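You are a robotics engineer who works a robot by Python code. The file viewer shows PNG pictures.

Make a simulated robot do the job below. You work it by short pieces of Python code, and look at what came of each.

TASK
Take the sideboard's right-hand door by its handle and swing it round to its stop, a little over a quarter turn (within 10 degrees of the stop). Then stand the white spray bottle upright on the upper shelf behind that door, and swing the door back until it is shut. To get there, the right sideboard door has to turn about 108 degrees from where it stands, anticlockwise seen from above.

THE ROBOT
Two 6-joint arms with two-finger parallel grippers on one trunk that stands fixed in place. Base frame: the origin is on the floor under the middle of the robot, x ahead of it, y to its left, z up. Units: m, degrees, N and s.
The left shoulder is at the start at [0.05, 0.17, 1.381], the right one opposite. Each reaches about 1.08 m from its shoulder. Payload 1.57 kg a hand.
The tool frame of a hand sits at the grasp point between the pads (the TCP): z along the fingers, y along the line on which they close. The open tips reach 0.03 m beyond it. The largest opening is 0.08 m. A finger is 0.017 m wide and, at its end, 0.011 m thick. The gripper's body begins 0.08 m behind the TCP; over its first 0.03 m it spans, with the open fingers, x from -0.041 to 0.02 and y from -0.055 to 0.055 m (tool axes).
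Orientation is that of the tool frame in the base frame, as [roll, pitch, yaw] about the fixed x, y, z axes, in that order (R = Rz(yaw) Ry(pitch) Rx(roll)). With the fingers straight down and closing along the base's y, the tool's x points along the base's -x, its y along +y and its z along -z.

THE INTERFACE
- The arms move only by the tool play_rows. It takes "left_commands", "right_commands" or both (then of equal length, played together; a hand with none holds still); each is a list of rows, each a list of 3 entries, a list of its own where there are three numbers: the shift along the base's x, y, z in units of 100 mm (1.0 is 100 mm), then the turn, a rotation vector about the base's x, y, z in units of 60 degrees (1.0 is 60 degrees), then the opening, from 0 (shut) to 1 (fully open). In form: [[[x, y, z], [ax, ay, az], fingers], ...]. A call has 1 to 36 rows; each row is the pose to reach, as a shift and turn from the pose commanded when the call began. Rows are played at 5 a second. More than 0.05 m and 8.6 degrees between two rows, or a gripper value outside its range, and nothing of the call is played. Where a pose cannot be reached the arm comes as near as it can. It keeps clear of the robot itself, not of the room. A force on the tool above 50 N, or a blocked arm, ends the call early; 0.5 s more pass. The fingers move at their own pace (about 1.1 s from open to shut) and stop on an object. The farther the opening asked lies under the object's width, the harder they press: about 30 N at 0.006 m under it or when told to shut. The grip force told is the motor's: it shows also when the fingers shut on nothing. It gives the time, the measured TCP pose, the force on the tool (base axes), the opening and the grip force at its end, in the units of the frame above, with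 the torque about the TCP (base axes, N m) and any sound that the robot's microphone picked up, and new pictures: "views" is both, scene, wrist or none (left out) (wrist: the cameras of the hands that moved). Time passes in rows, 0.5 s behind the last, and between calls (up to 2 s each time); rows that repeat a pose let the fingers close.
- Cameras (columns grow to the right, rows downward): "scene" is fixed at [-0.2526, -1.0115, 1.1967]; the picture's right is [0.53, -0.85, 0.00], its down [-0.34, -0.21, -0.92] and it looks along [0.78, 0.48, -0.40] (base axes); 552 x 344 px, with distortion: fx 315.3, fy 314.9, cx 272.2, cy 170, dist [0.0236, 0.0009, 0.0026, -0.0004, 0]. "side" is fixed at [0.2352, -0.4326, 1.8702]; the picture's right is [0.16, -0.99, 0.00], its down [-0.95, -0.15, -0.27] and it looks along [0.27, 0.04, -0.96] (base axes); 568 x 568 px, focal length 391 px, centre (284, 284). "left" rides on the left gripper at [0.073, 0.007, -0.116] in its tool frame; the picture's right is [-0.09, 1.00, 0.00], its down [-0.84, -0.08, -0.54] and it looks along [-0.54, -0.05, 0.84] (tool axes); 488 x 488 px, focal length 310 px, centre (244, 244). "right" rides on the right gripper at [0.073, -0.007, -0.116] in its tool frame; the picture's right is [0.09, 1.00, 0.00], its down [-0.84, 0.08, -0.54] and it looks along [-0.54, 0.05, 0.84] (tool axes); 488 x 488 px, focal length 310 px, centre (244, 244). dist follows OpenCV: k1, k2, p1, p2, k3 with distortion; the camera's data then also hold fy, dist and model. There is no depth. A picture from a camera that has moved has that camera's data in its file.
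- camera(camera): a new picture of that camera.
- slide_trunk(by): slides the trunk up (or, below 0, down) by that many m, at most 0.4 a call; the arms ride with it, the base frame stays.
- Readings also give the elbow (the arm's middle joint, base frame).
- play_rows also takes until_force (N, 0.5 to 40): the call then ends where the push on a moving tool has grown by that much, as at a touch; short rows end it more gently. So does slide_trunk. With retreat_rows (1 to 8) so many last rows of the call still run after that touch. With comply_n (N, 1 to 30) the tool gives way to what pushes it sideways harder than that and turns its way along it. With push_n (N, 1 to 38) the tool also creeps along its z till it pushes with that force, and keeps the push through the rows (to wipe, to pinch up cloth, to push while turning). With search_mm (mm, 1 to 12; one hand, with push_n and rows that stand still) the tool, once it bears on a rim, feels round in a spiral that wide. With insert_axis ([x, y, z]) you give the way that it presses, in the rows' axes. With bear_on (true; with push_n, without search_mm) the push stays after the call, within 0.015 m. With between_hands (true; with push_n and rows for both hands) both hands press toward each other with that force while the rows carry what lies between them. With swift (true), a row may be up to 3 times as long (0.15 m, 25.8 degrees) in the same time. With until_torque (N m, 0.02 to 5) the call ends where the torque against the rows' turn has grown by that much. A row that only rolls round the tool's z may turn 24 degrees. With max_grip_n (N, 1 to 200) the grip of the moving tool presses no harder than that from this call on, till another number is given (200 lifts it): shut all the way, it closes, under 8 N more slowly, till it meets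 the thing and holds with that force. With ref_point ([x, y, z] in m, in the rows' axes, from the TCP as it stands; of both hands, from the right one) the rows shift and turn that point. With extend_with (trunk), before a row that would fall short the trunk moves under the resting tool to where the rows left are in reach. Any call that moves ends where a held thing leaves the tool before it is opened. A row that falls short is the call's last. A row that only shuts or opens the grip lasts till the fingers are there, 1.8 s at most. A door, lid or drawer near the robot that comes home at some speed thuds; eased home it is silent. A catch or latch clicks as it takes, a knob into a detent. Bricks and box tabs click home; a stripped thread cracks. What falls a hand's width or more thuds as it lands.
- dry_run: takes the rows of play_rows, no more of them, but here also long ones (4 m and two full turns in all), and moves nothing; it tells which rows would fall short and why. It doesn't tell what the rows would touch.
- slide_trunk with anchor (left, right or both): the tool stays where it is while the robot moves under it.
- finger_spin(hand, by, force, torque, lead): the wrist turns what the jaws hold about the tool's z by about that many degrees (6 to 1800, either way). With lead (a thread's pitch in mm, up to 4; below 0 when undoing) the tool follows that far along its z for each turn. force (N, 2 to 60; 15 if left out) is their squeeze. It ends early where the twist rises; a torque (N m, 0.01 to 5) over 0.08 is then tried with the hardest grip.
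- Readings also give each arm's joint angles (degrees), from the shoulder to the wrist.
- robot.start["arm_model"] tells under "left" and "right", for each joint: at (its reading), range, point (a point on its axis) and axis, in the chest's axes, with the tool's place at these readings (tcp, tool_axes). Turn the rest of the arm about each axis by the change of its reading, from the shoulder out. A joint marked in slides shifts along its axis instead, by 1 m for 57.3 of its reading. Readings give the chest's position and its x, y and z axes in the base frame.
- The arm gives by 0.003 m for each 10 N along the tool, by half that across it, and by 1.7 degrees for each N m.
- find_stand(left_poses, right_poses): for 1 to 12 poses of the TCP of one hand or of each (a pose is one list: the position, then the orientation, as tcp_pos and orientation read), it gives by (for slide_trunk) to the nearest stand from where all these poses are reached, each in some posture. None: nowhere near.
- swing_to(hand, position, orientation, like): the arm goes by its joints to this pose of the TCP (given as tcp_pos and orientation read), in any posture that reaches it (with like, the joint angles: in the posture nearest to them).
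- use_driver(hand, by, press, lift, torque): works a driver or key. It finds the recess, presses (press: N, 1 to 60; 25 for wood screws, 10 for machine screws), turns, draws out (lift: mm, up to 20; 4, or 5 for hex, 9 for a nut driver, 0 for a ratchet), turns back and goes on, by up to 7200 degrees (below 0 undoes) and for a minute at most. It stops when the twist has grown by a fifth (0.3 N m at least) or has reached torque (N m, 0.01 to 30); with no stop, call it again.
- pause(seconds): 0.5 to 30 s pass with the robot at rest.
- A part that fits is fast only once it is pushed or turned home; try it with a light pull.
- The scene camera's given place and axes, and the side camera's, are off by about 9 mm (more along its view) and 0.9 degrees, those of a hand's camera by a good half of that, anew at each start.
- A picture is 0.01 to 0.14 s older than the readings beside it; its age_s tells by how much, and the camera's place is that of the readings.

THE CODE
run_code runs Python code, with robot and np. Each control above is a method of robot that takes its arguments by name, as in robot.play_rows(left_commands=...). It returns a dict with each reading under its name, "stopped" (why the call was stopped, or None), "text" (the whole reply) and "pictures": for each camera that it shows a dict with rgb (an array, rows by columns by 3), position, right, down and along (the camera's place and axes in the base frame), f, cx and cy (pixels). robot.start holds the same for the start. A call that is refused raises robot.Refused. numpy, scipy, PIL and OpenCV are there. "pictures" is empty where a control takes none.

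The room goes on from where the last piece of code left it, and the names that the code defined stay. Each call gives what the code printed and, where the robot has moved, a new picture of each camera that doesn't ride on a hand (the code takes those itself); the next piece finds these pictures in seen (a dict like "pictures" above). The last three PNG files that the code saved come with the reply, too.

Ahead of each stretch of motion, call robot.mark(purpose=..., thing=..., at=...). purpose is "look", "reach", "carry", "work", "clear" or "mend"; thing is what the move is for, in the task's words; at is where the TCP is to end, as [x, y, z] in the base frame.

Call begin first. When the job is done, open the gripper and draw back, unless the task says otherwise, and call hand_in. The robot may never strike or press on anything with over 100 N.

Request:
begin()

```text
The code runs in /workdir/runs/start0.
time_s: 0.0
left_tcp_pos: [0.7927, 0.1702, 1.1593]
left_orientation: [179.9, 0.0, 179.9]
left_ft_force: [0.7, -0.4, 0.8]
left_moment: [0.02, 0.02, 0.0]
left_gripper_width: 0.0802
left_gripper_force: 0.1
left_joint angles: [0.0, 0.0, 9.3, 10.3, 0.0, -90.0, 0.0]
left_elbow: [0.6914, 0.1703, 1.3832]
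right_tcp_pos: [0.4261, -0.6174, 1.1594]
right_orientation: [180.0, 0.0, 179.9]
right_ft_force: [-0.2, 0.0, -0.2]
right_moment: [-0.02, 0.02, 0.0]
right_gripper_width: 0.0802
right_gripper_force: 0.1
right_joint angles: [49.8, 0.0, 5.2, 5.2, 0.0, -90.0, -49.8]
right_elbow: [0.3616, -0.5364, 1.3803]
trunk travel left (down, up): [-0.886, 0.084]
chest position: [0.0001, -0.0009, 1.38]
chest axes: [[1.0, 0.0, -0.0005], [0.0, 1.0, 0.0006], [0.0005, -0.0006, 1.0]]
at 0 s; pictures: scene, side
```

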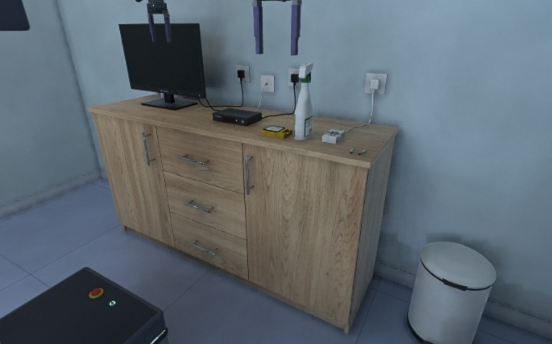

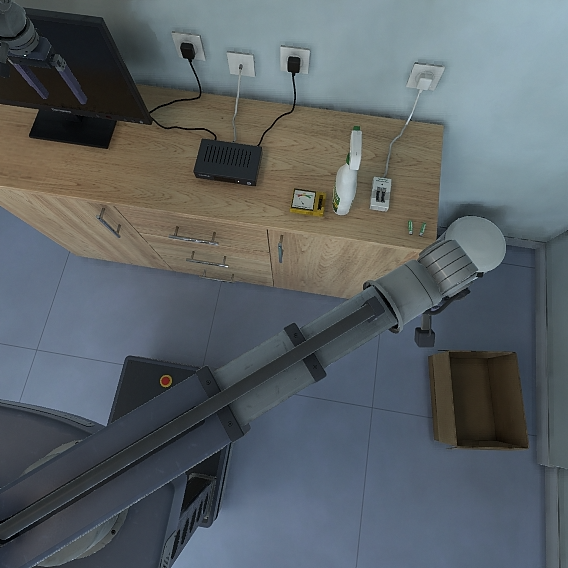

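```python
import json
s=robot.start
print(s.keys())
print(s['text'])
for k,v in s['pictures'].items():
    print(k,{a:(b if a!='rgb' else b.shape) for a,b in v.items()})
print(json.dumps(s['arm_model'],indent=0,default=lambda o:np.array(o).tolist()).replace('\n',' '))
from PIL import Image
def save(img,name,box=None,z=2):
    im=Image.fromarray(np.asarray(img).astype(np.uint8))
    if box: im=im.crop(box)
    im=im.resize((int(im.width*z),int(im.height*z)),Image.BICUBIC)
    im.save(name)
save(s['pictures']['scene']['rgb'],'a.png',z=3)
save(s['pictures']['side']['rgb'],'b.png',z=2.5)
```

```text
dict_keys(['stopped', 'text', 'time_s', 'left_tcp_pos', 'left_orientation', 'left_ft_force', 'left_moment', 'left_gripper_width', 'left_gripper_force', 'left_joint angles', 'left_elbow', 'right_tcp_pos', 'right_orientation', 'right_ft_force', 'right_moment', 'right_gripper_width', 'right_gripper_force', 'right_joint angles', 'right_elbow', 'trunk travel left (down, up)', 'chest position', 'chest axes', 'pictures', 'arm_model'])
time_s: 0.0
left_tcp_pos: [0.7927, 0.1702, 1.1593]
left_orientation: [179.9, 0.0, 179.9]
left_ft_force: [0.7, -0.4, 0.8]
left_moment: [0.02, 0.02, 0.0]
left_gripper_width: 0.0802
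left_gripper_force: 0.1
left_joint angles: [0.0, 0.0, 9.3, 10.3, 0.0, -90.0, 0.0]
left_elbow: [0.6914, 0.1703, 1.3832]
right_tcp_pos: [0.4261, -0.6174, 1.1594]
right_orientation: [180.0, 0.0, 179.9]
right_ft_force: [-0.2, 0.0, -0.2]
right_moment: [-0.02, 0.02, 0.0]
right_gripper_width: 0.0802
right_gripper_force: 0.1
right_joint angles: [49.8, 0.0, 5.2, 5.2, 0.0, -90.0, -49.8]
right_elbow: [0.3616, -0.5364, 1.3803]
trunk travel left (down, up): [-0.886, 0.084]
chest position: [0.0001, -0.0009, 1.38]
chest axes: [[1.0, 0.0, -0.0005], [0.0, 1.0, 0.0006], [0.0005, -0.0006, 1.0]]
scene {'position': array([-0.2526, -1.0115,  1.1967]), 'right': array([ 0.5257, -0.8507,  0.    ]), 'down': array([-0.3421, -0.2114, -0.9155]), 'along': array([ 0.7788,  0.4813, -0.4022]), 'f': 315.3, 'cx': 272.2, 'cy': 170.0, 'fy': 314.9, 'dist': array([ 0.0236,  0.0009,  0.0026, -0.0004,  0.    ]), 'model': 'radial', 'age_s': 0.055, 'rgb': (344, 552, 3)}
right {'position': array([ 0.3536, -0.622 ,  1.2758]), 'right': array([-9.180e-02,  9.958e-01, -4.000e-04]), 'down': array([0.8376, 0.0773, 0.5408]), 'along': array([ 0.5386,  0.0492, -0.8411]), 'f': 310.5, 'cx': 244.0, 'cy': 244.0, 'age_s': 0.015, 'rgb': (488, 488, 3)}
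left {'position': array([0.7202, 0.1752, 1.2762]), 'right': array([0.0922, 0.9957, 0.001 ]), 'down': array([ 0.8373, -0.0781,  0.5411]), 'along': array([ 0.5389, -0.0491, -0.841 ]), 'f': 310.5, 'cx': 244.0, 'cy': 244.0, 'age_s': 0.035, 'rgb': (488, 488, 3)}
side {'position': array([ 0.2352, -0.4326,  1.8702]), 'right': array([ 0.1562, -0.9877,  0.    ]), 'down': array([-0.95  , -0.1502, -0.2738]), 'along': array([ 0.2704,  0.0428, -0.9618]), 'f': 390.8, 'cx': 284.0, 'cy': 284.0, 'age_s': 0.07, 'rgb': (568, 568, 3)}
{ "left": { "at": [ 0.0, 0.0, 9.29, 10.33, 0.0, -90.0, 0.0 ], "range": [ [ -107.0, 107.0 ], [ 0.0, 0.0 ], [ 0.0, 14.0 ], [ 0.0, 14.0 ], [ -164.0, 164.0 ], [ -115.0, 115.0 ], [ -172.0, 172.0 ] ], "point": [ [ 0.0494, 0.1708, -0.1094 ], [ 0.0494, 0.1709, 0.0006 ], [ 0.4916, 0.1709, 0.0008 ], [ 0.6919, 0.1709, 0.0009 ], [ 0.6919, 0.1709, 0.0009 ], [ 0.7919, 0.1709, 0.0009 ], [ 0.792, 0.1708, -0.0641 ] ], "axis": [ [ -0.0005, 0.0006, 1.0 ], [ 0.0, 0.0, 0.0 ], [ 1.0, 0.0, 0.0005 ], [ 1.0, 0.0, 0.0005 ], [ -1.0, 0.0, -0.0005 ], [ 0.0, -1.0, 0.0006 ], [ -0.0004, 0.0006, 1.0 ] ], "slides": [ false, false, true, true, false, false, false ], "tcp": [ 0.792, 0.1707, -0.2191 ], "tool_axes": [ [ -1.0, 0.0, -0.0004 ], [ 0.0, 1.0, -0.0006 ], [ 0.0004, -0.0006, -1.0 ] ] }, "right": { "at": [ 49.84, 0.0, 5.25, 5.25, 0.0, -90.0, -49.84 ], "range": [ [ -107.0, 107.0 ], [ 0.0, 0.0 ], [ 0.0, 14.0 ], [ 0.0, 14.0 ], [ -164.0, 164.0 ], [ -115.0, 115.0 ], [ -172.0, 172.0 ] ], "point": [ [ 0.0494, -0.1692, -0.1092 ], [ 0.0494, -0.1691, 0.0008 ], [ 0.2891, -0.4531, 0.0011 ], [ 0.361, -0.5384, 0.0012 ], [ 0.361, -0.5384, 0.0012 ], [ 0.4255, -0.6149, 0.0013 ], [ 0.4256, -0.6149, -0.0637 ] ], "axis": [ [ 0.0005, -0.0006, -1.0 ], [ 0.0, 0.0, 0.0 ], [ 0.645, -0.7642, 0.0008 ], [ 0.645, -0.7642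, 0.0008 ], [ 0.645, -0.7642, 0.0008 ], [ -0.7642, -0.645, 0.0001 ], [ 0.0004, -0.0006, -1.0 ] ], "slides": [ false, false, true, true, false, false, false ], "tcp": [ 0.4256, -0.615, -0.2187 ], "tool_axes": [ [ -1.0, 0.0, -0.0004 ], [ 0.0, 1.0, -0.0006 ], [ 0.0004, -0.0006, -1.0 ] ] } }
at 0 s; pictures: a.png, b.png
```

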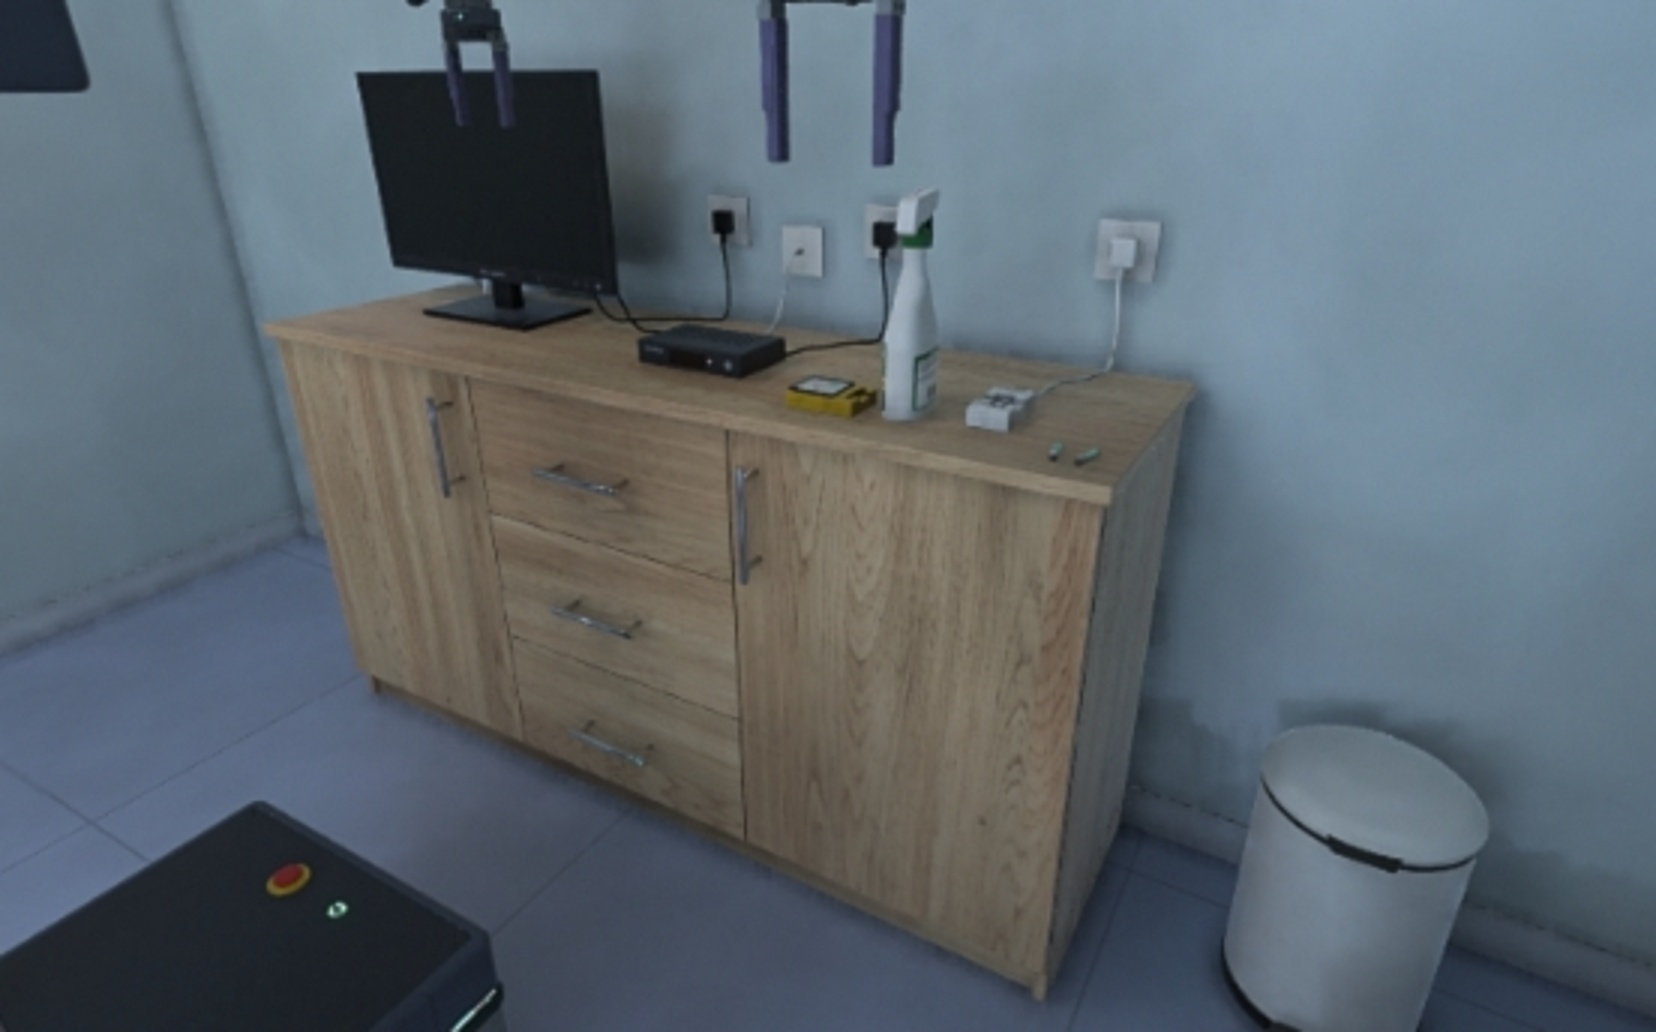

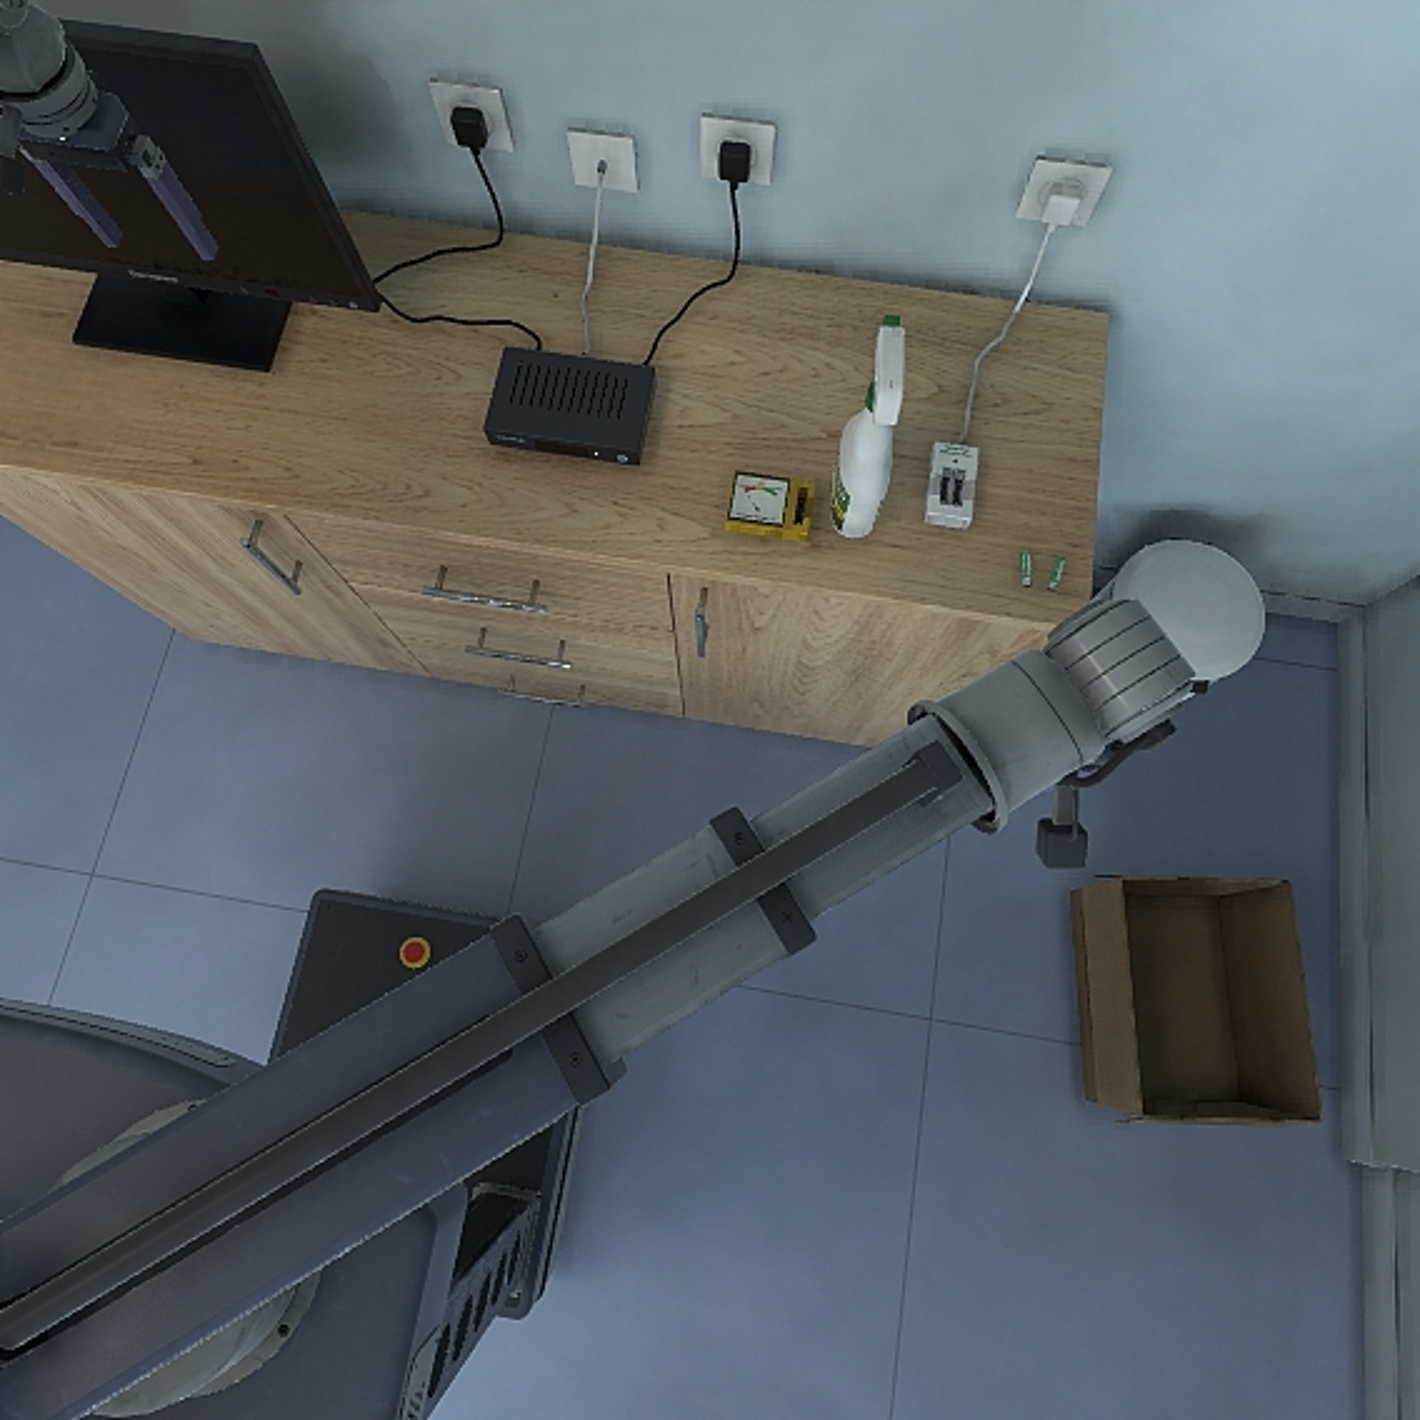

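```python
save(s['pictures']['right']['rgb'],'a.png',z=2.5)
save(s['pictures']['left']['rgb'],'b.png',z=2.5)
```

```text
at 0 s; pictures: a.png, b.png
```

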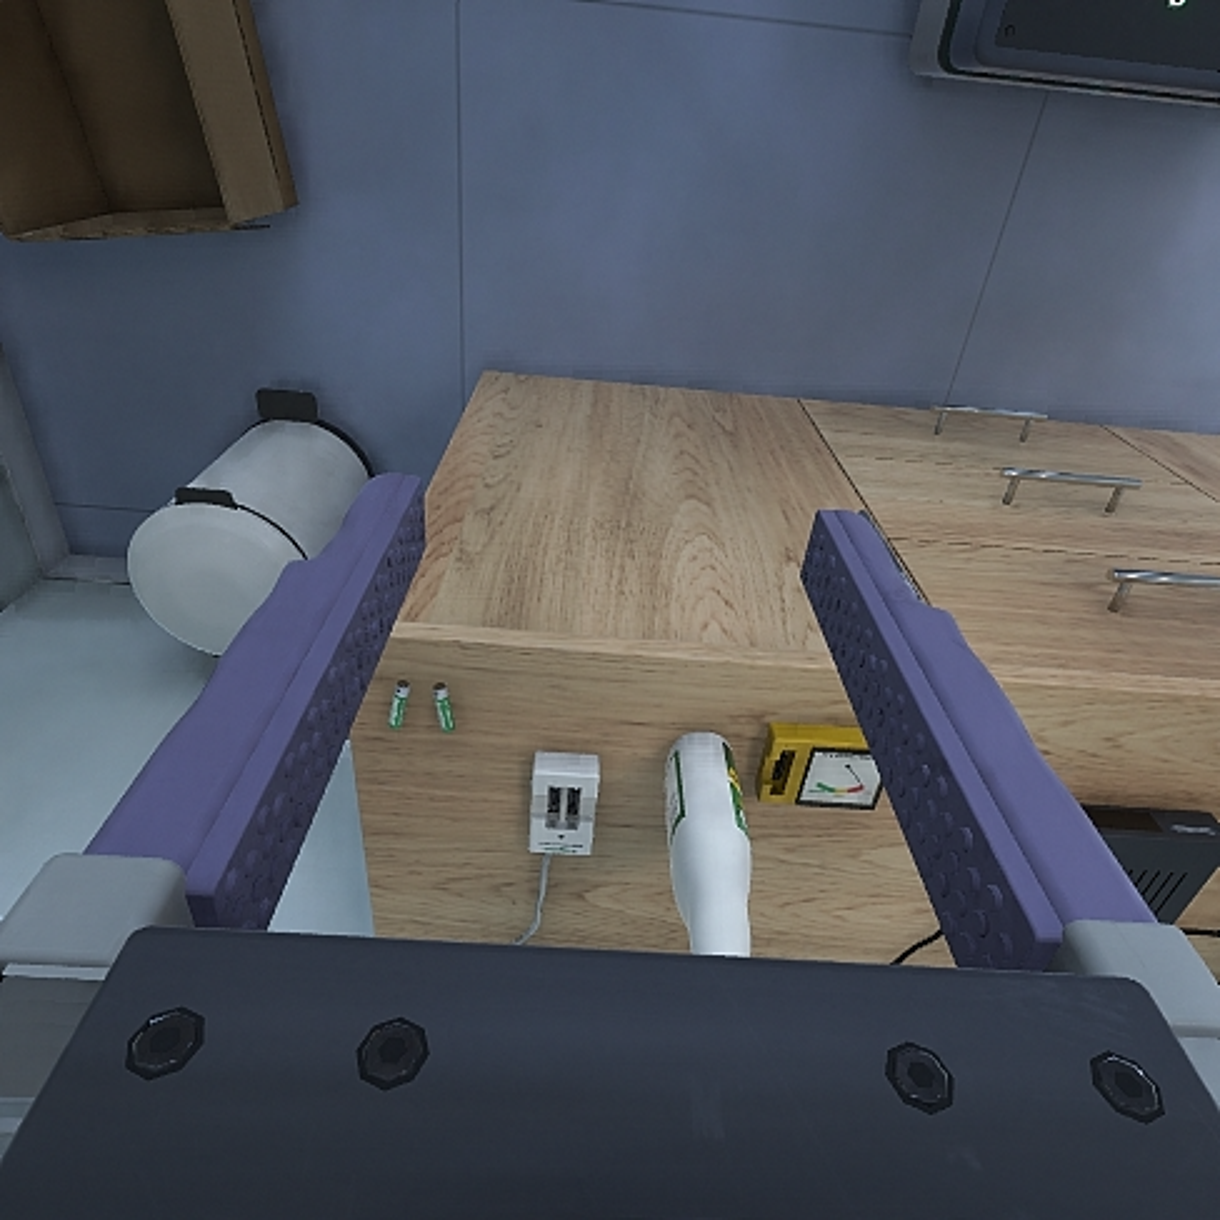

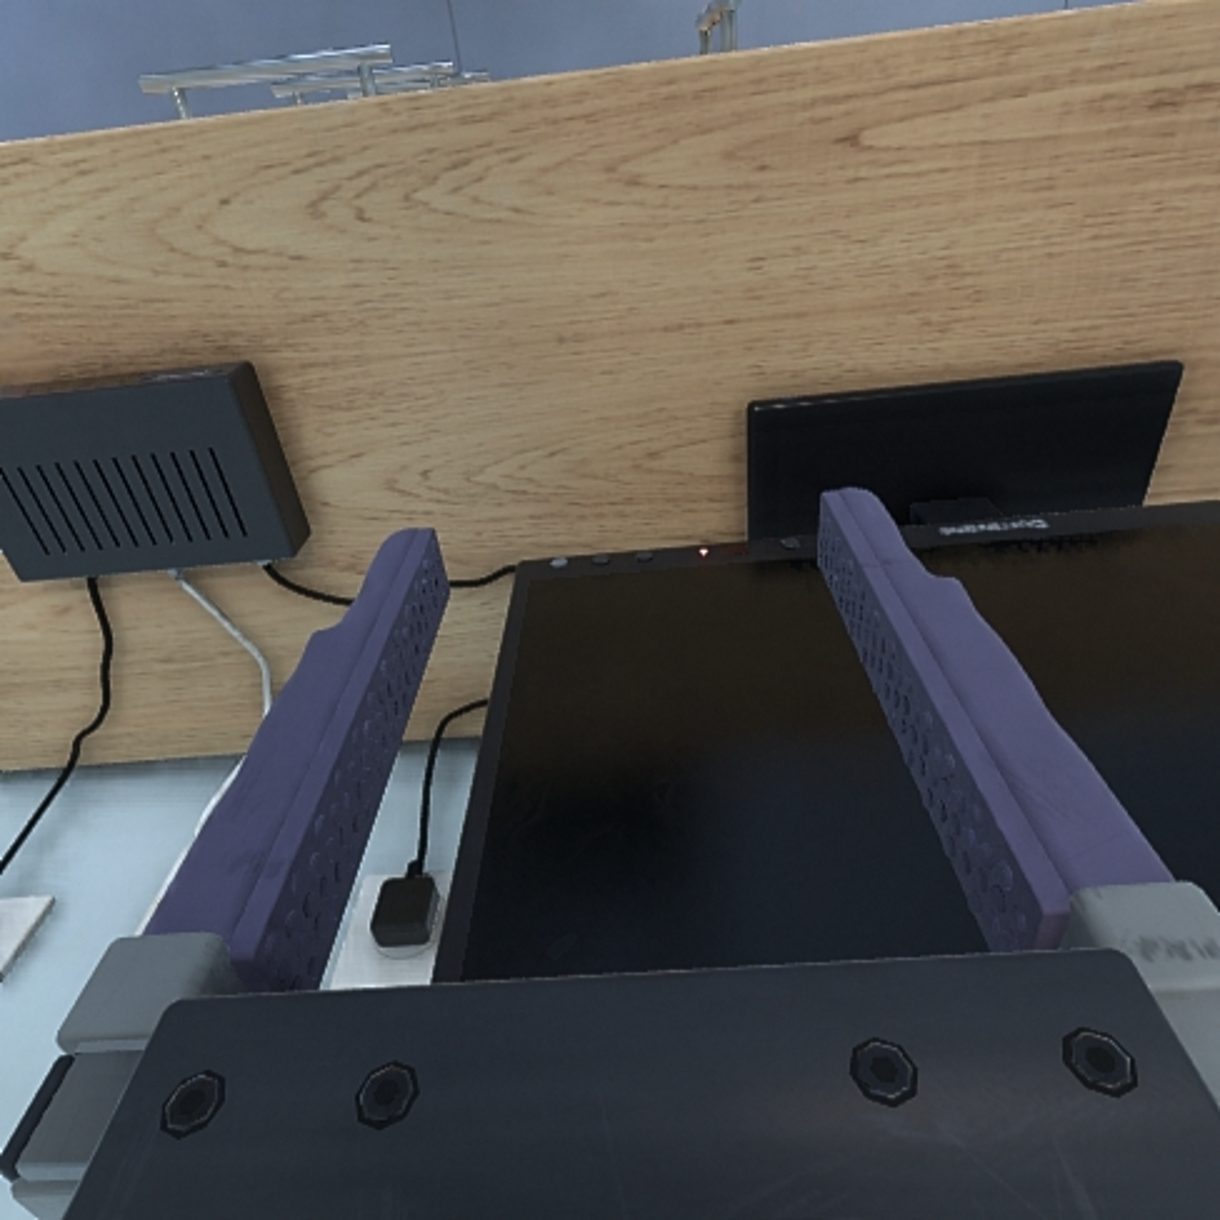

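```python
import cv2
from PIL import ImageDraw
from scipy.spatial.transform import Rotation as Rot
def ray(c,u,v):
    fx=c['f']; fy=c.get('fy',fx)
    x=(u-c['cx'])/fx; y=(v-c['cy'])/fy
    if 'dist' in c:
        K=np.array([[fx,0,c['cx']],[0,fy,c['cy']],[0,0,1]])
        x,y=cv2.undistortPoints(np.array([[[u,v]]],float),K,np.array(c['dist']))[0,0]
    d=np.array(c['right'])*x+np.array(c['down'])*y+np.array(c['along'])
    return np.array(c['position']),d/np.linalg.norm(d)
def proj(c,P):
    P=np.atleast_2d(np.array(P,float))-np.array(c['position'])
    Q=np.stack([P@np.array(c['right']),P@np.array(c['down']),P@np.array(c['along'])],1)
    fx=c['f']; fy=c.get('fy',fx)
    K=np.array([[fx,0,c['cx']],[0,fy,c['cy']],[0,0,1]])
    uv,_=cv2.projectPoints(Q,np.zeros(3),np.zeros(3),K,np.array(c.get('dist',np.zeros(5)),float))
    return uv[:,0]
def tri(obs):
    A=np.zeros((3,3));b=np.zeros(3);R=[]
    for c,u,v in obs:
        o,d=ray(c,u,v);M=np.eye(3)-np.outer(d,d);A+=M;b+=M@o;R.append((o,M))
    P=np.linalg.solve(A,b)
    return P,[round(float(np.linalg.norm(M@(P-o))),4) for o,M in R]
def onplane(c,u,v,ax,val):
    o,d=ray(c,u,v);return o+d*(val-o[ax])/d[ax]
def zoom(c,name,box,z=8,grid=10,pts=None):
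    img=c['rgb'] if isinstance(c,dict) else c
    im=Image.fromarray(np.asarray(img).astype(np.uint8)).crop(box)
    im=im.resize((int(im.width*z),int(im.height*z)),Image.BICUBIC)
    d=ImageDraw.Draw(im)
    for x in range((box[0]//grid+1)*grid,box[2],grid):
        X=(x-box[0]+.5)*z; d.line([(X,0),(X,8)],fill=(255,255,0)); d.text((X+2,8),str(x),fill=(255,255,0))
        for y in range((box[1]//grid+1)*grid,box[3],grid):
            Y=(y-box[1]+.5)*z; d.ellipse([X-1,Y-1,X+1,Y+1],fill=(255,0,0))
    for y in range((box[1]//grid+1)*grid,box[3],grid):
        Y=(y-box[1]+.5)*z; d.line([(0,Y),(8,Y)],fill=(255,255,0)); d.text((10,Y-5),str(y),fill=(255,255,0))
    if pts is not None:
        for u,v in pts:
            X=(u-box[0]+.5)*z;Y=(v-box[1]+.5)*z
            d.ellipse([X-2.5,Y-2.5,X+2.5,Y+2.5],outline=(0,255,255))
    im.save(name)
np.set_printoptions(precision=4,suppress=True,linewidth=150)
P0=s['pictures']
# average several frames against the grain
def avg(cam,n=4):
    ps=[robot.camera(camera=cam)['pictures'][cam] for _ in range(n)]
    c=dict(ps[-1]); c['rgb']=np.mean([p['rgb'].astype(float) for p in ps],0); return c
A0={k:avg(k) for k in ['scene','side','right']}
zoom(A0['scene'],'a.png',(225,50,410,210),z=7)
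zoom(A0['side'],'b.png',(255,110,455,310),z=6)
zoom(A0['right'],'c.png',(130,130,400,400),z=5)
```

```text
at 0 s; pictures: a.png, b.png, c.png
```

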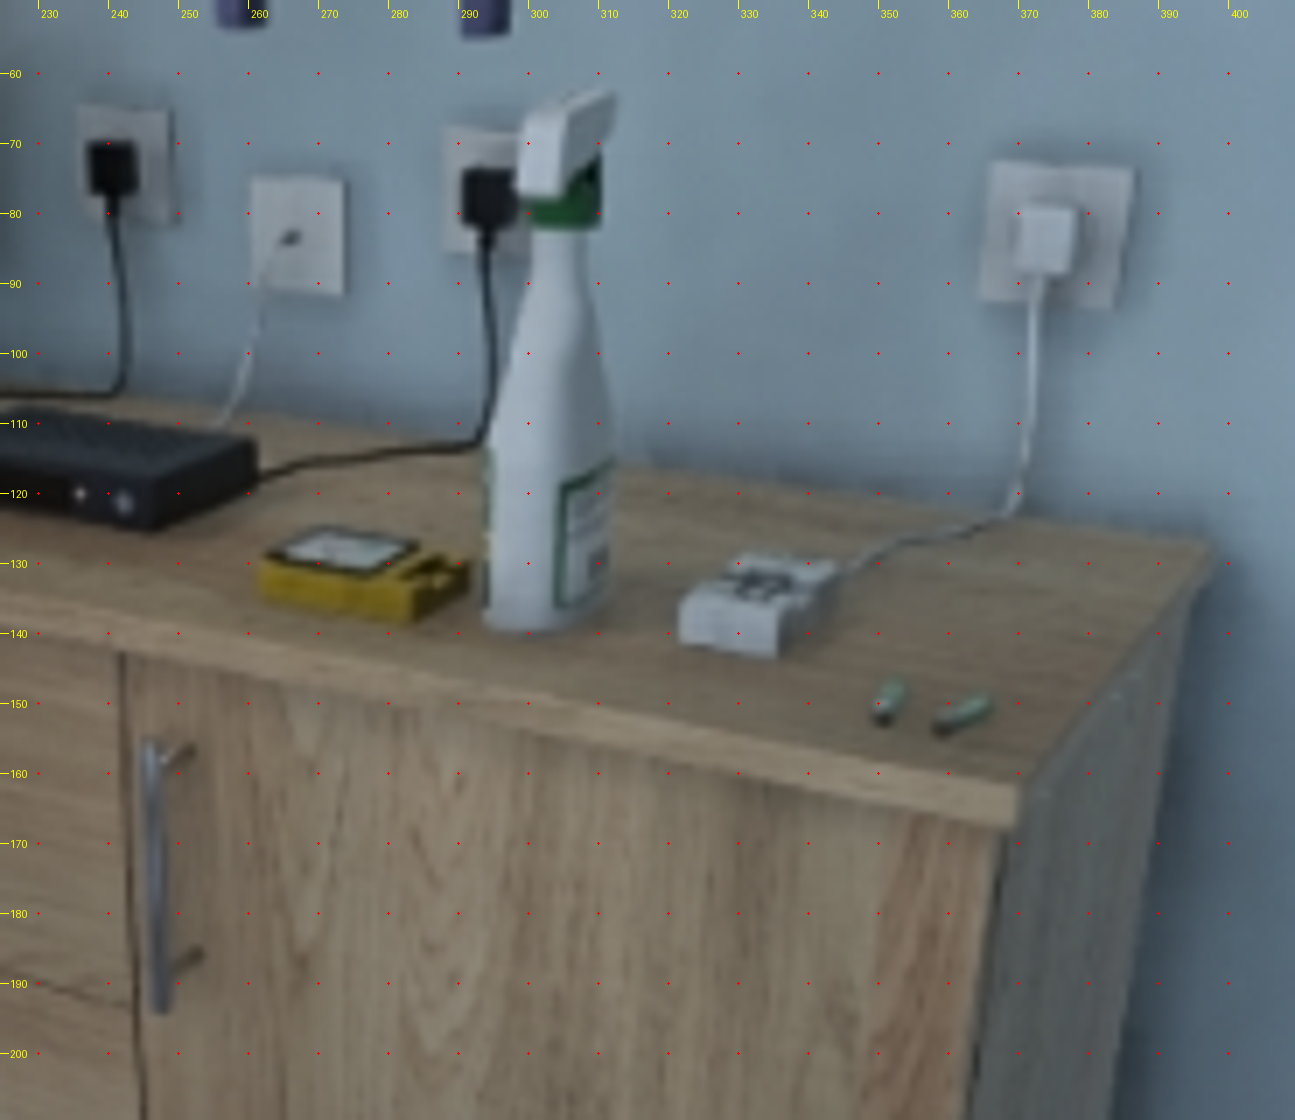

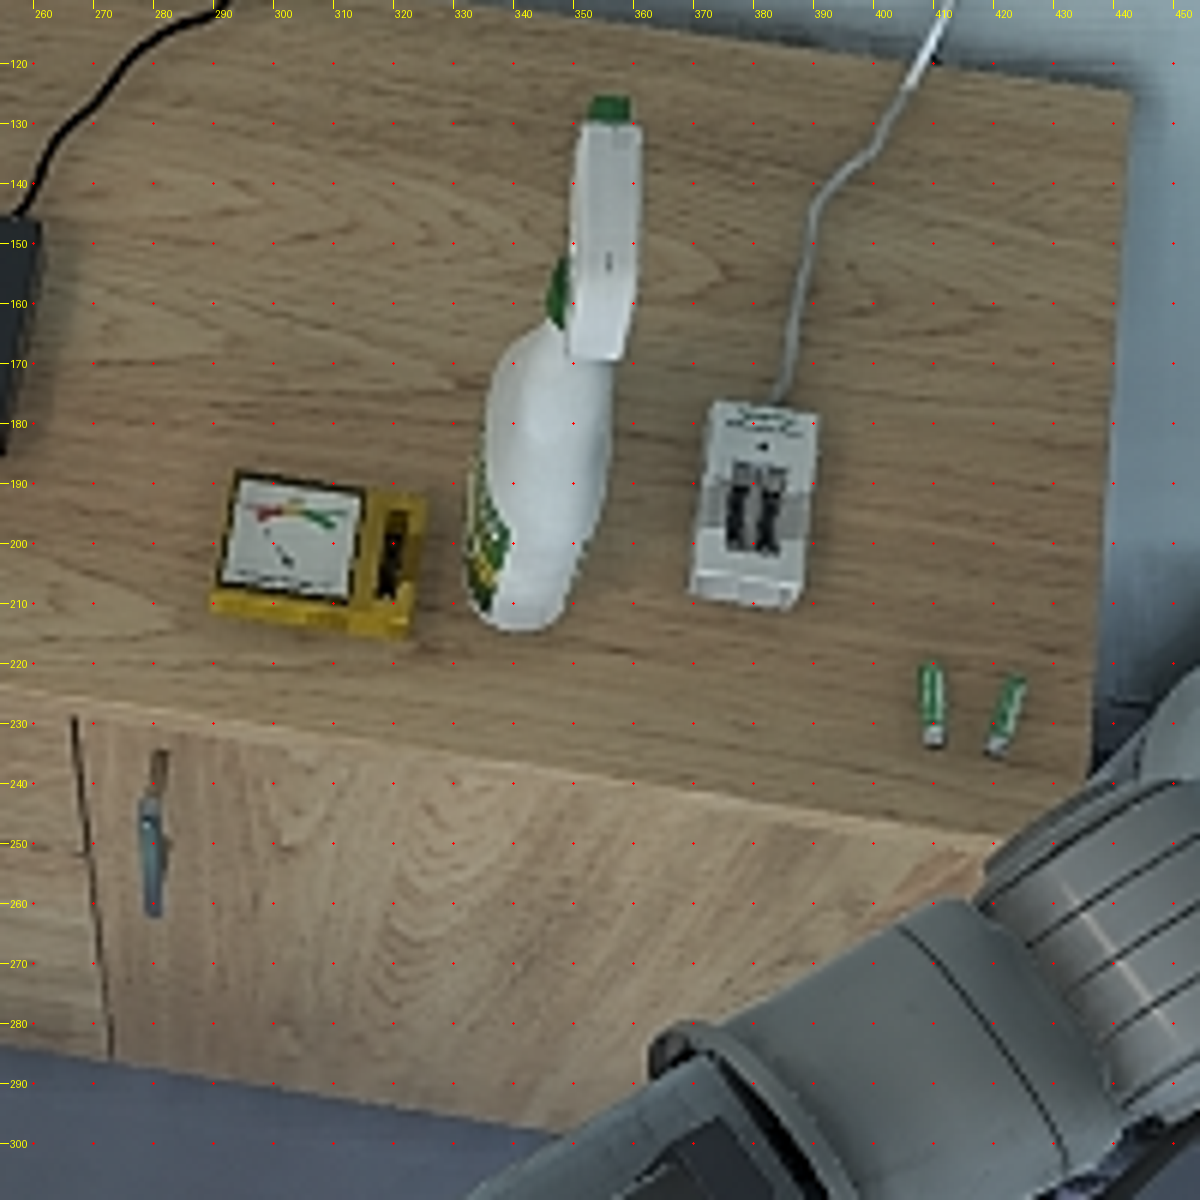

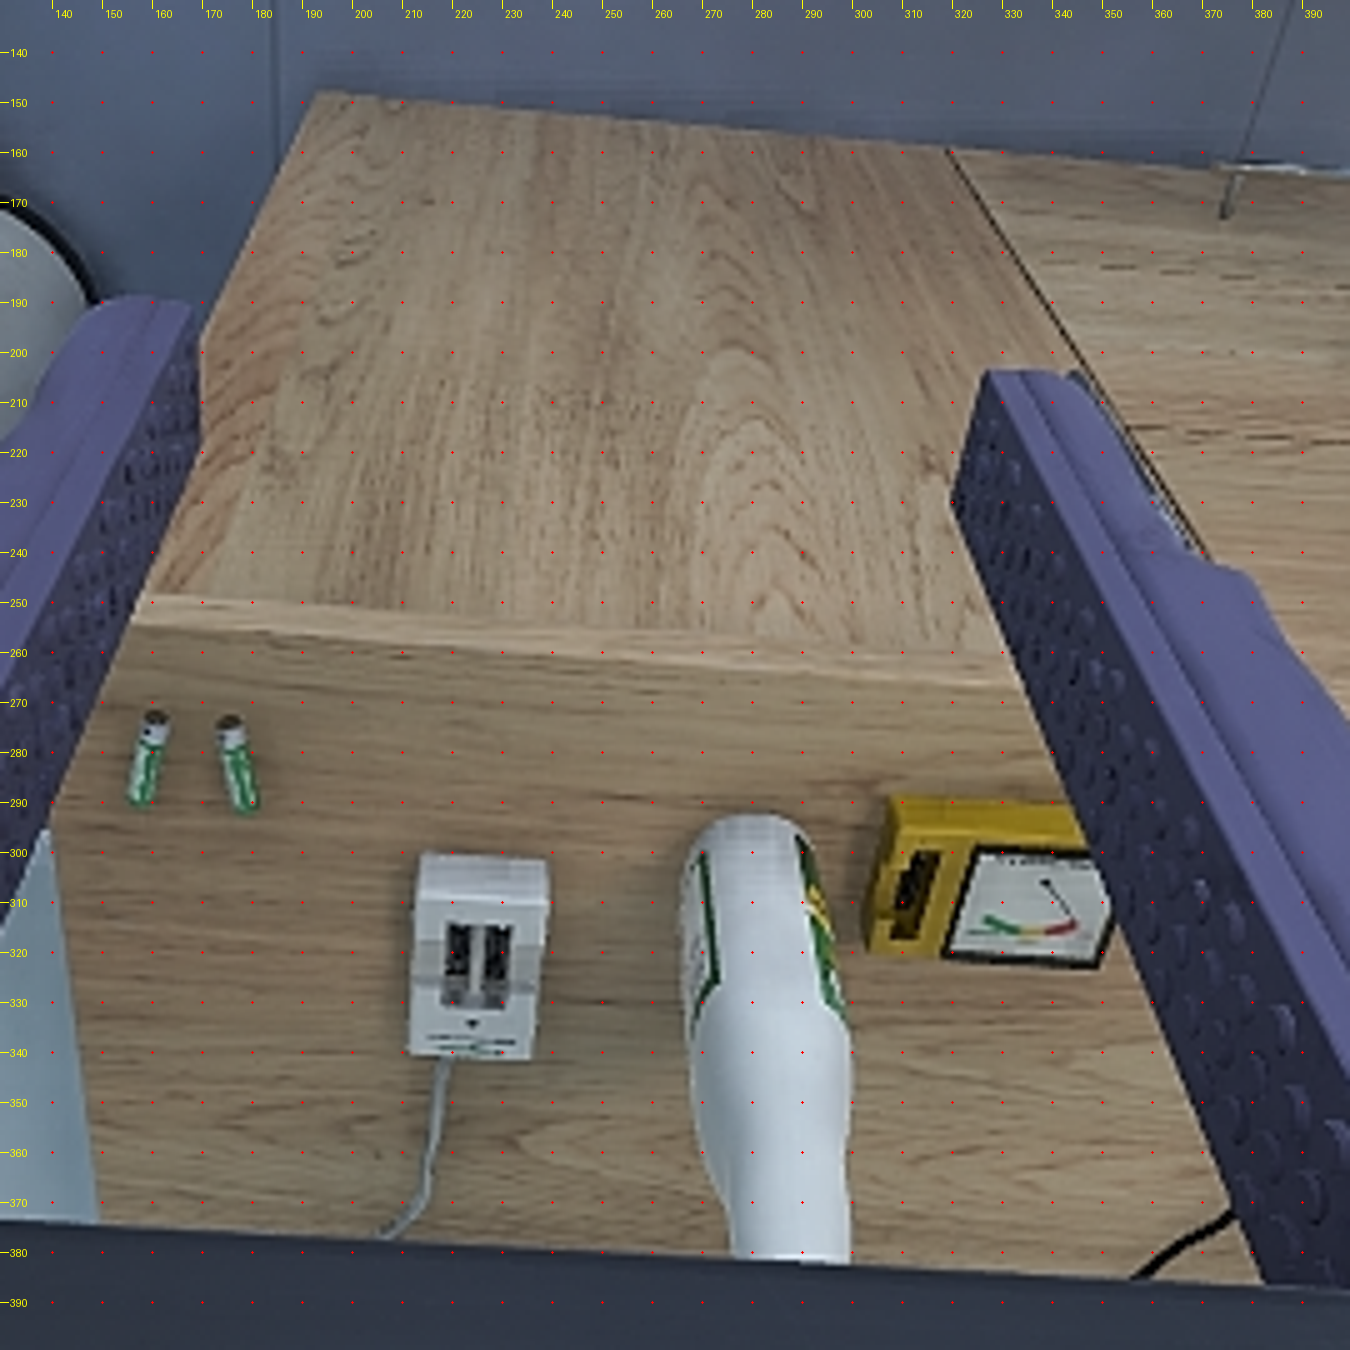

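```python
sc,sd,rc=A0['scene'],A0['side'],A0['right']
T={
'handle top':[(sc,246.1,155.4),(sd,279.4,244)],
'handle bot':[(sc,247.7,194),(sd,280.2,260.5)],
'post top base':[(sc,251.5,156.7),(sd,281.2,235)],
'top back right':[(sc,398,127),(sd,443,125)],
'door bl':[(sc,248,279.7),(sd,273.2,286),(rc,319,159.5)],
'door br':[(sc,347,325),(rc,193,147.7)],
'door tl':[(sc,242,143),(sd,266.8,229)],
'batt1 tip':[(sc,350.6,152.2),(sd,410,233.5),(rc,175.6,274)],
'batt2 tip':[(sc,359,153.6),(sd,420.3,235),(rc,161,273)],
'charger fl bot':[(sc,322,141.5),(sd,369.3,208.5),(rc,238.6,301.5)],
'charger fr bot':[(sc,335.5,143.2),(sd,386.3,211),(rc,213.6,300.3)],
'tester fr bot':[(sc,283.5,138.4),(sd,322.2,216),(rc,307.7,288.8)],
'bottle front bot':[(sc,298.5,139.7),(sd,341,214.7),(rc,281,292.3)],
'head back bot':[(sc,301.6,77.7),(sd,353.5,169.3)],
'head front top':[(sc,310.2,62.7),(sd,356.3,130.3)],
}
for k,o in T.items(): print(k,*tri(o))
print('top front right', onplane(sc,370,162,2,0.8))
zoom(sc,'a.png',(230,220,410,344),z=7)
zoom(sc,'b.png',(130,0,320,70),z=7,pts=proj(sc,[[0.4261,-0.6174+d,1.1594-.03] for d in(-.045,.045)]+[[0.7927,0.1702+d,1.1594-.03] for d in(-.045,.045)]))
zoom(sd,'c.png',(0,20,140,160),z=7,pts=proj(sd,[[0.7927,0.1702+d,1.1594-.03] for d in(-.045,.045)]))
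```

```text
handle top [ 0.6604 -0.3422  0.7649] [0.0108, 0.0108]
handle bot [ 0.6659 -0.341   0.5955] [0.0122, 0.0122]
post top base [ 0.6973 -0.3413  0.7474] [0.0112, 0.0112]
top back right [ 1.1084 -0.79    0.8352] [0.0052, 0.0052]
door bl [ 0.7019 -0.2989  0.0999] [0.0123, 0.0145, 0.0057]
door br [ 0.6944 -0.7823  0.1056] [0.0002, 0.0002]
door tl [ 0.6892 -0.3012  0.7989] [0.0095, 0.0095]
batt1 tip [ 0.7272 -0.7167  0.8264] [0.0027, 0.0078, 0.0072]
batt2 tip [ 0.727  -0.7448  0.8271] [0.0024, 0.0083, 0.0077]
charger fl bot [ 0.7858 -0.5924  0.8259] [0.0062, 0.0101, 0.0074]
charger fr bot [ 0.7855 -0.6426  0.8279] [0.0044, 0.0089, 0.0075]
tester fr bot [ 0.7383 -0.4602  0.828 ] [0.0095, 0.0106, 0.0083]
bottle front bot [ 0.7517 -0.5131  0.8285] [0.0064, 0.0099, 0.0072]
head back bot [ 0.7656 -0.5093  1.0529] [0.0066, 0.0066]
head front top [ 0.8417 -0.5018  1.0958] [0.0049, 0.0049]
top front right [ 0.7428 -0.7776  0.8   ]
at 0 s; pictures: a.png, b.png, c.png
```

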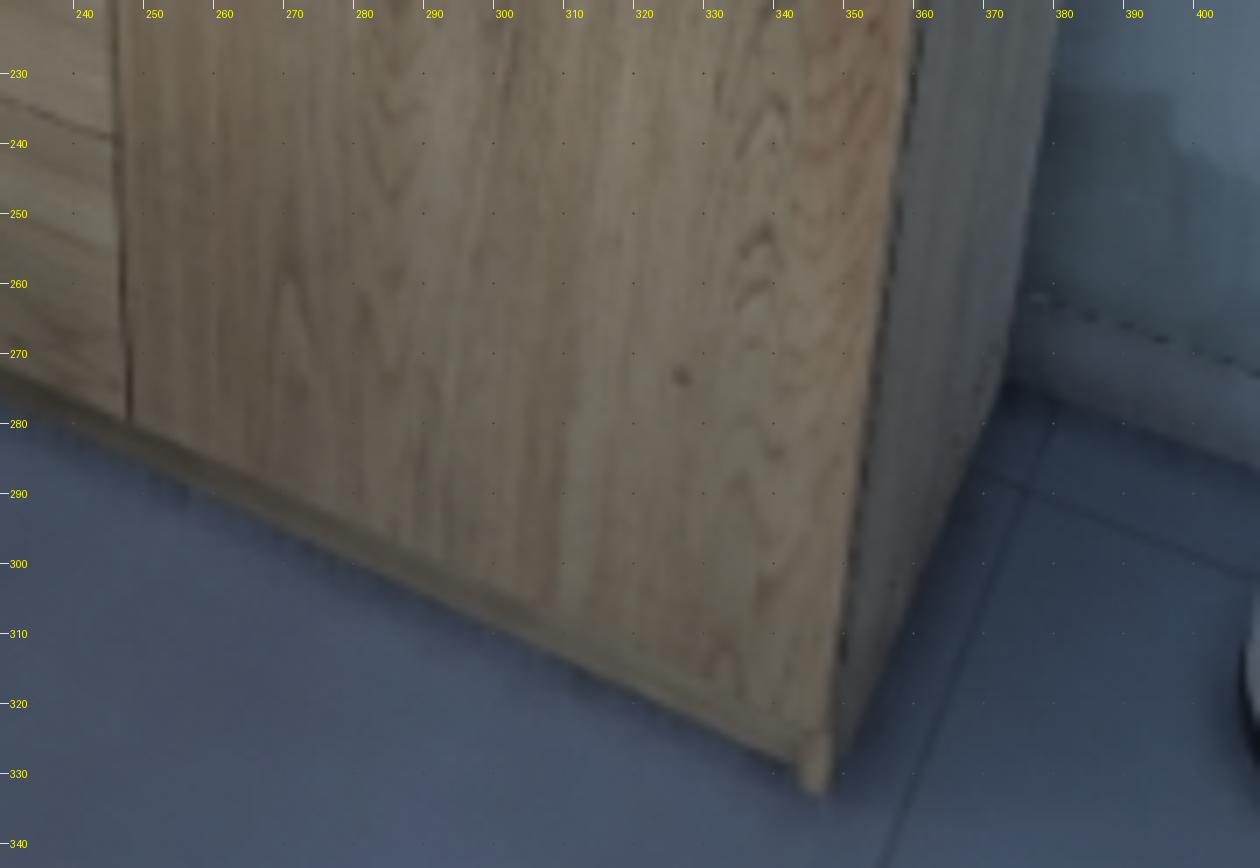

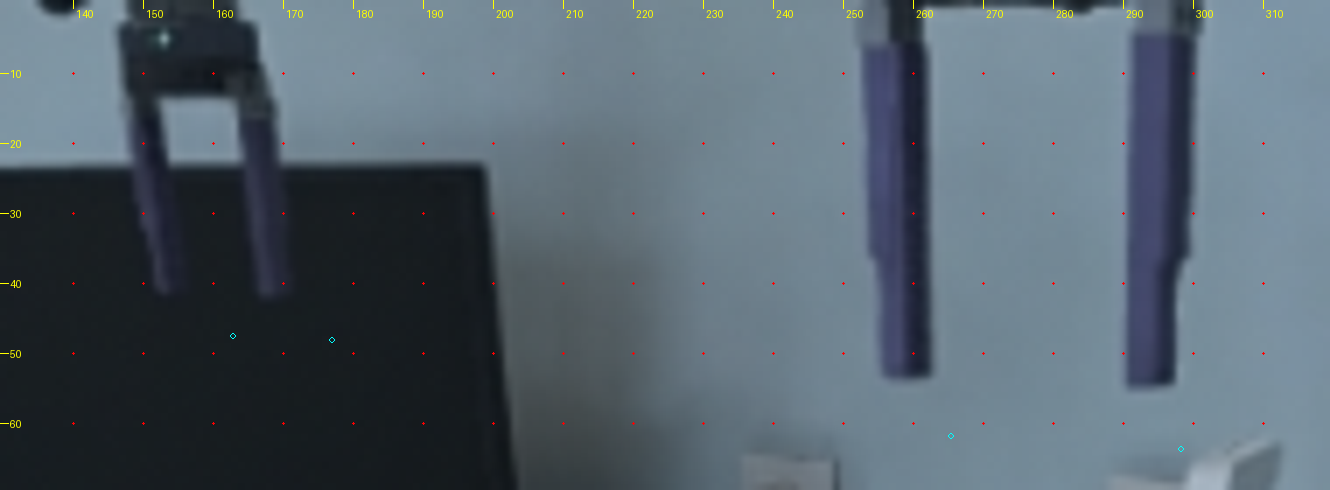

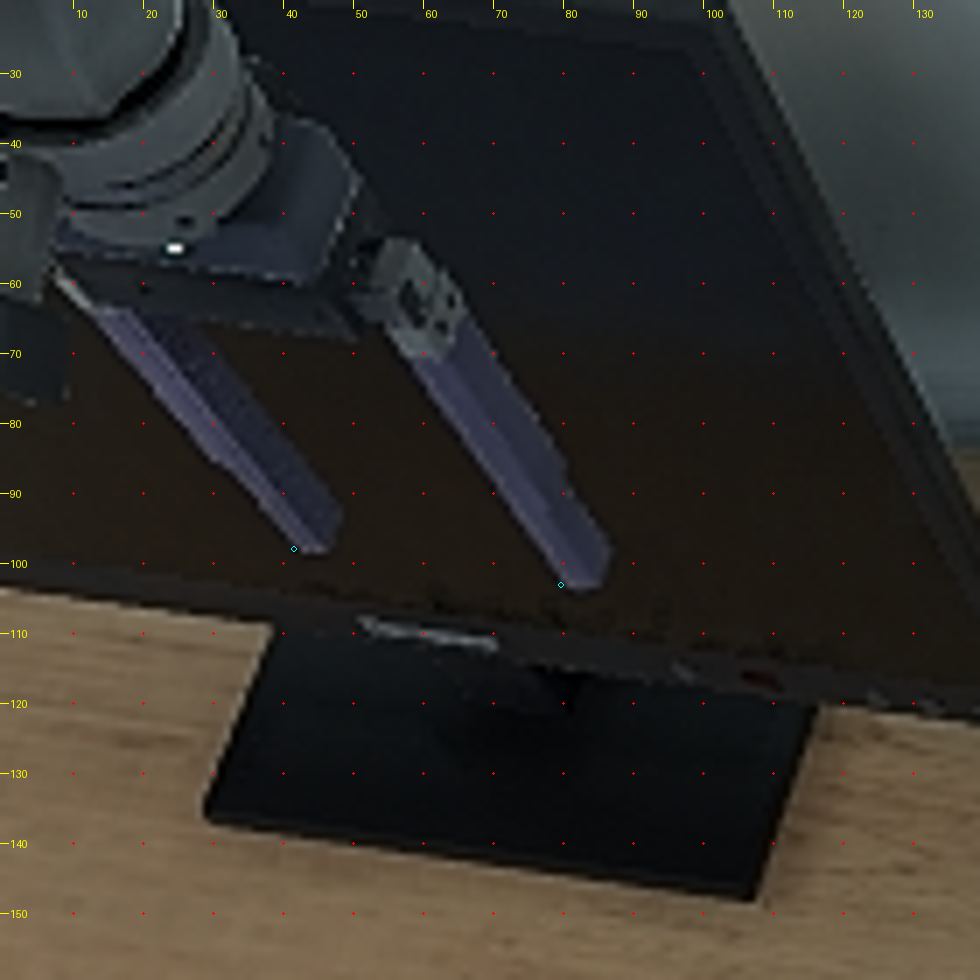

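```python
from scipy.optimize import least_squares
def Rof(rpy): return Rot.from_euler('xyz',rpy,degrees=True).as_matrix()
def corr(c,d):
    # d: rotvec(3) and shift(3) in camera axes
    c2=dict(c); M=np.stack([c['right'],c['down'],c['along']],1)
    M2=M@Rot.from_rotvec(d[:3]).as_matrix()
    c2['right'],c2['down'],c2['along']=M2.T; c2['position']=np.array(c['position'])+M@d[3:6]
    return c2
A0['left']=avg('left'); lc=A0['left']
for k in A0: A0[k]['name']=k
Rr=Rof(s['right_orientation']);pr=np.array(s['right_tcp_pos'])
Rl=Rof(s['left_orientation']);pl=np.array(s['left_tcp_pos'])
tips=[(.0085,-.04,.03),(-.0085,-.04,.03),(.0085,.04,.03),(-.0085,.04,.03)]
print(proj(rc,[pr+Rr@t for t in tips])); print(proj(lc,[pl+Rl@t for t in tips]))
zoom(lc,'a.png',(0,0,488,320),z=3,grid=20)
zoom(sc,'b.png',(80,85,290,280),z=6.5)
zoom(sd,'c.png',(60,120,290,300),z=6)
```

```text
[[162.2115 187.4898]
 [163.7572 217.4194]
 [318.9915 201.1479]
 [312.0075 229.6272]]
[[168.4537 200.4314]
 [175.3578 228.8787]
 [324.8122 187.2942]
 [323.2229 217.1516]]
at 0 s; pictures: a.png, b.png, c.png
```

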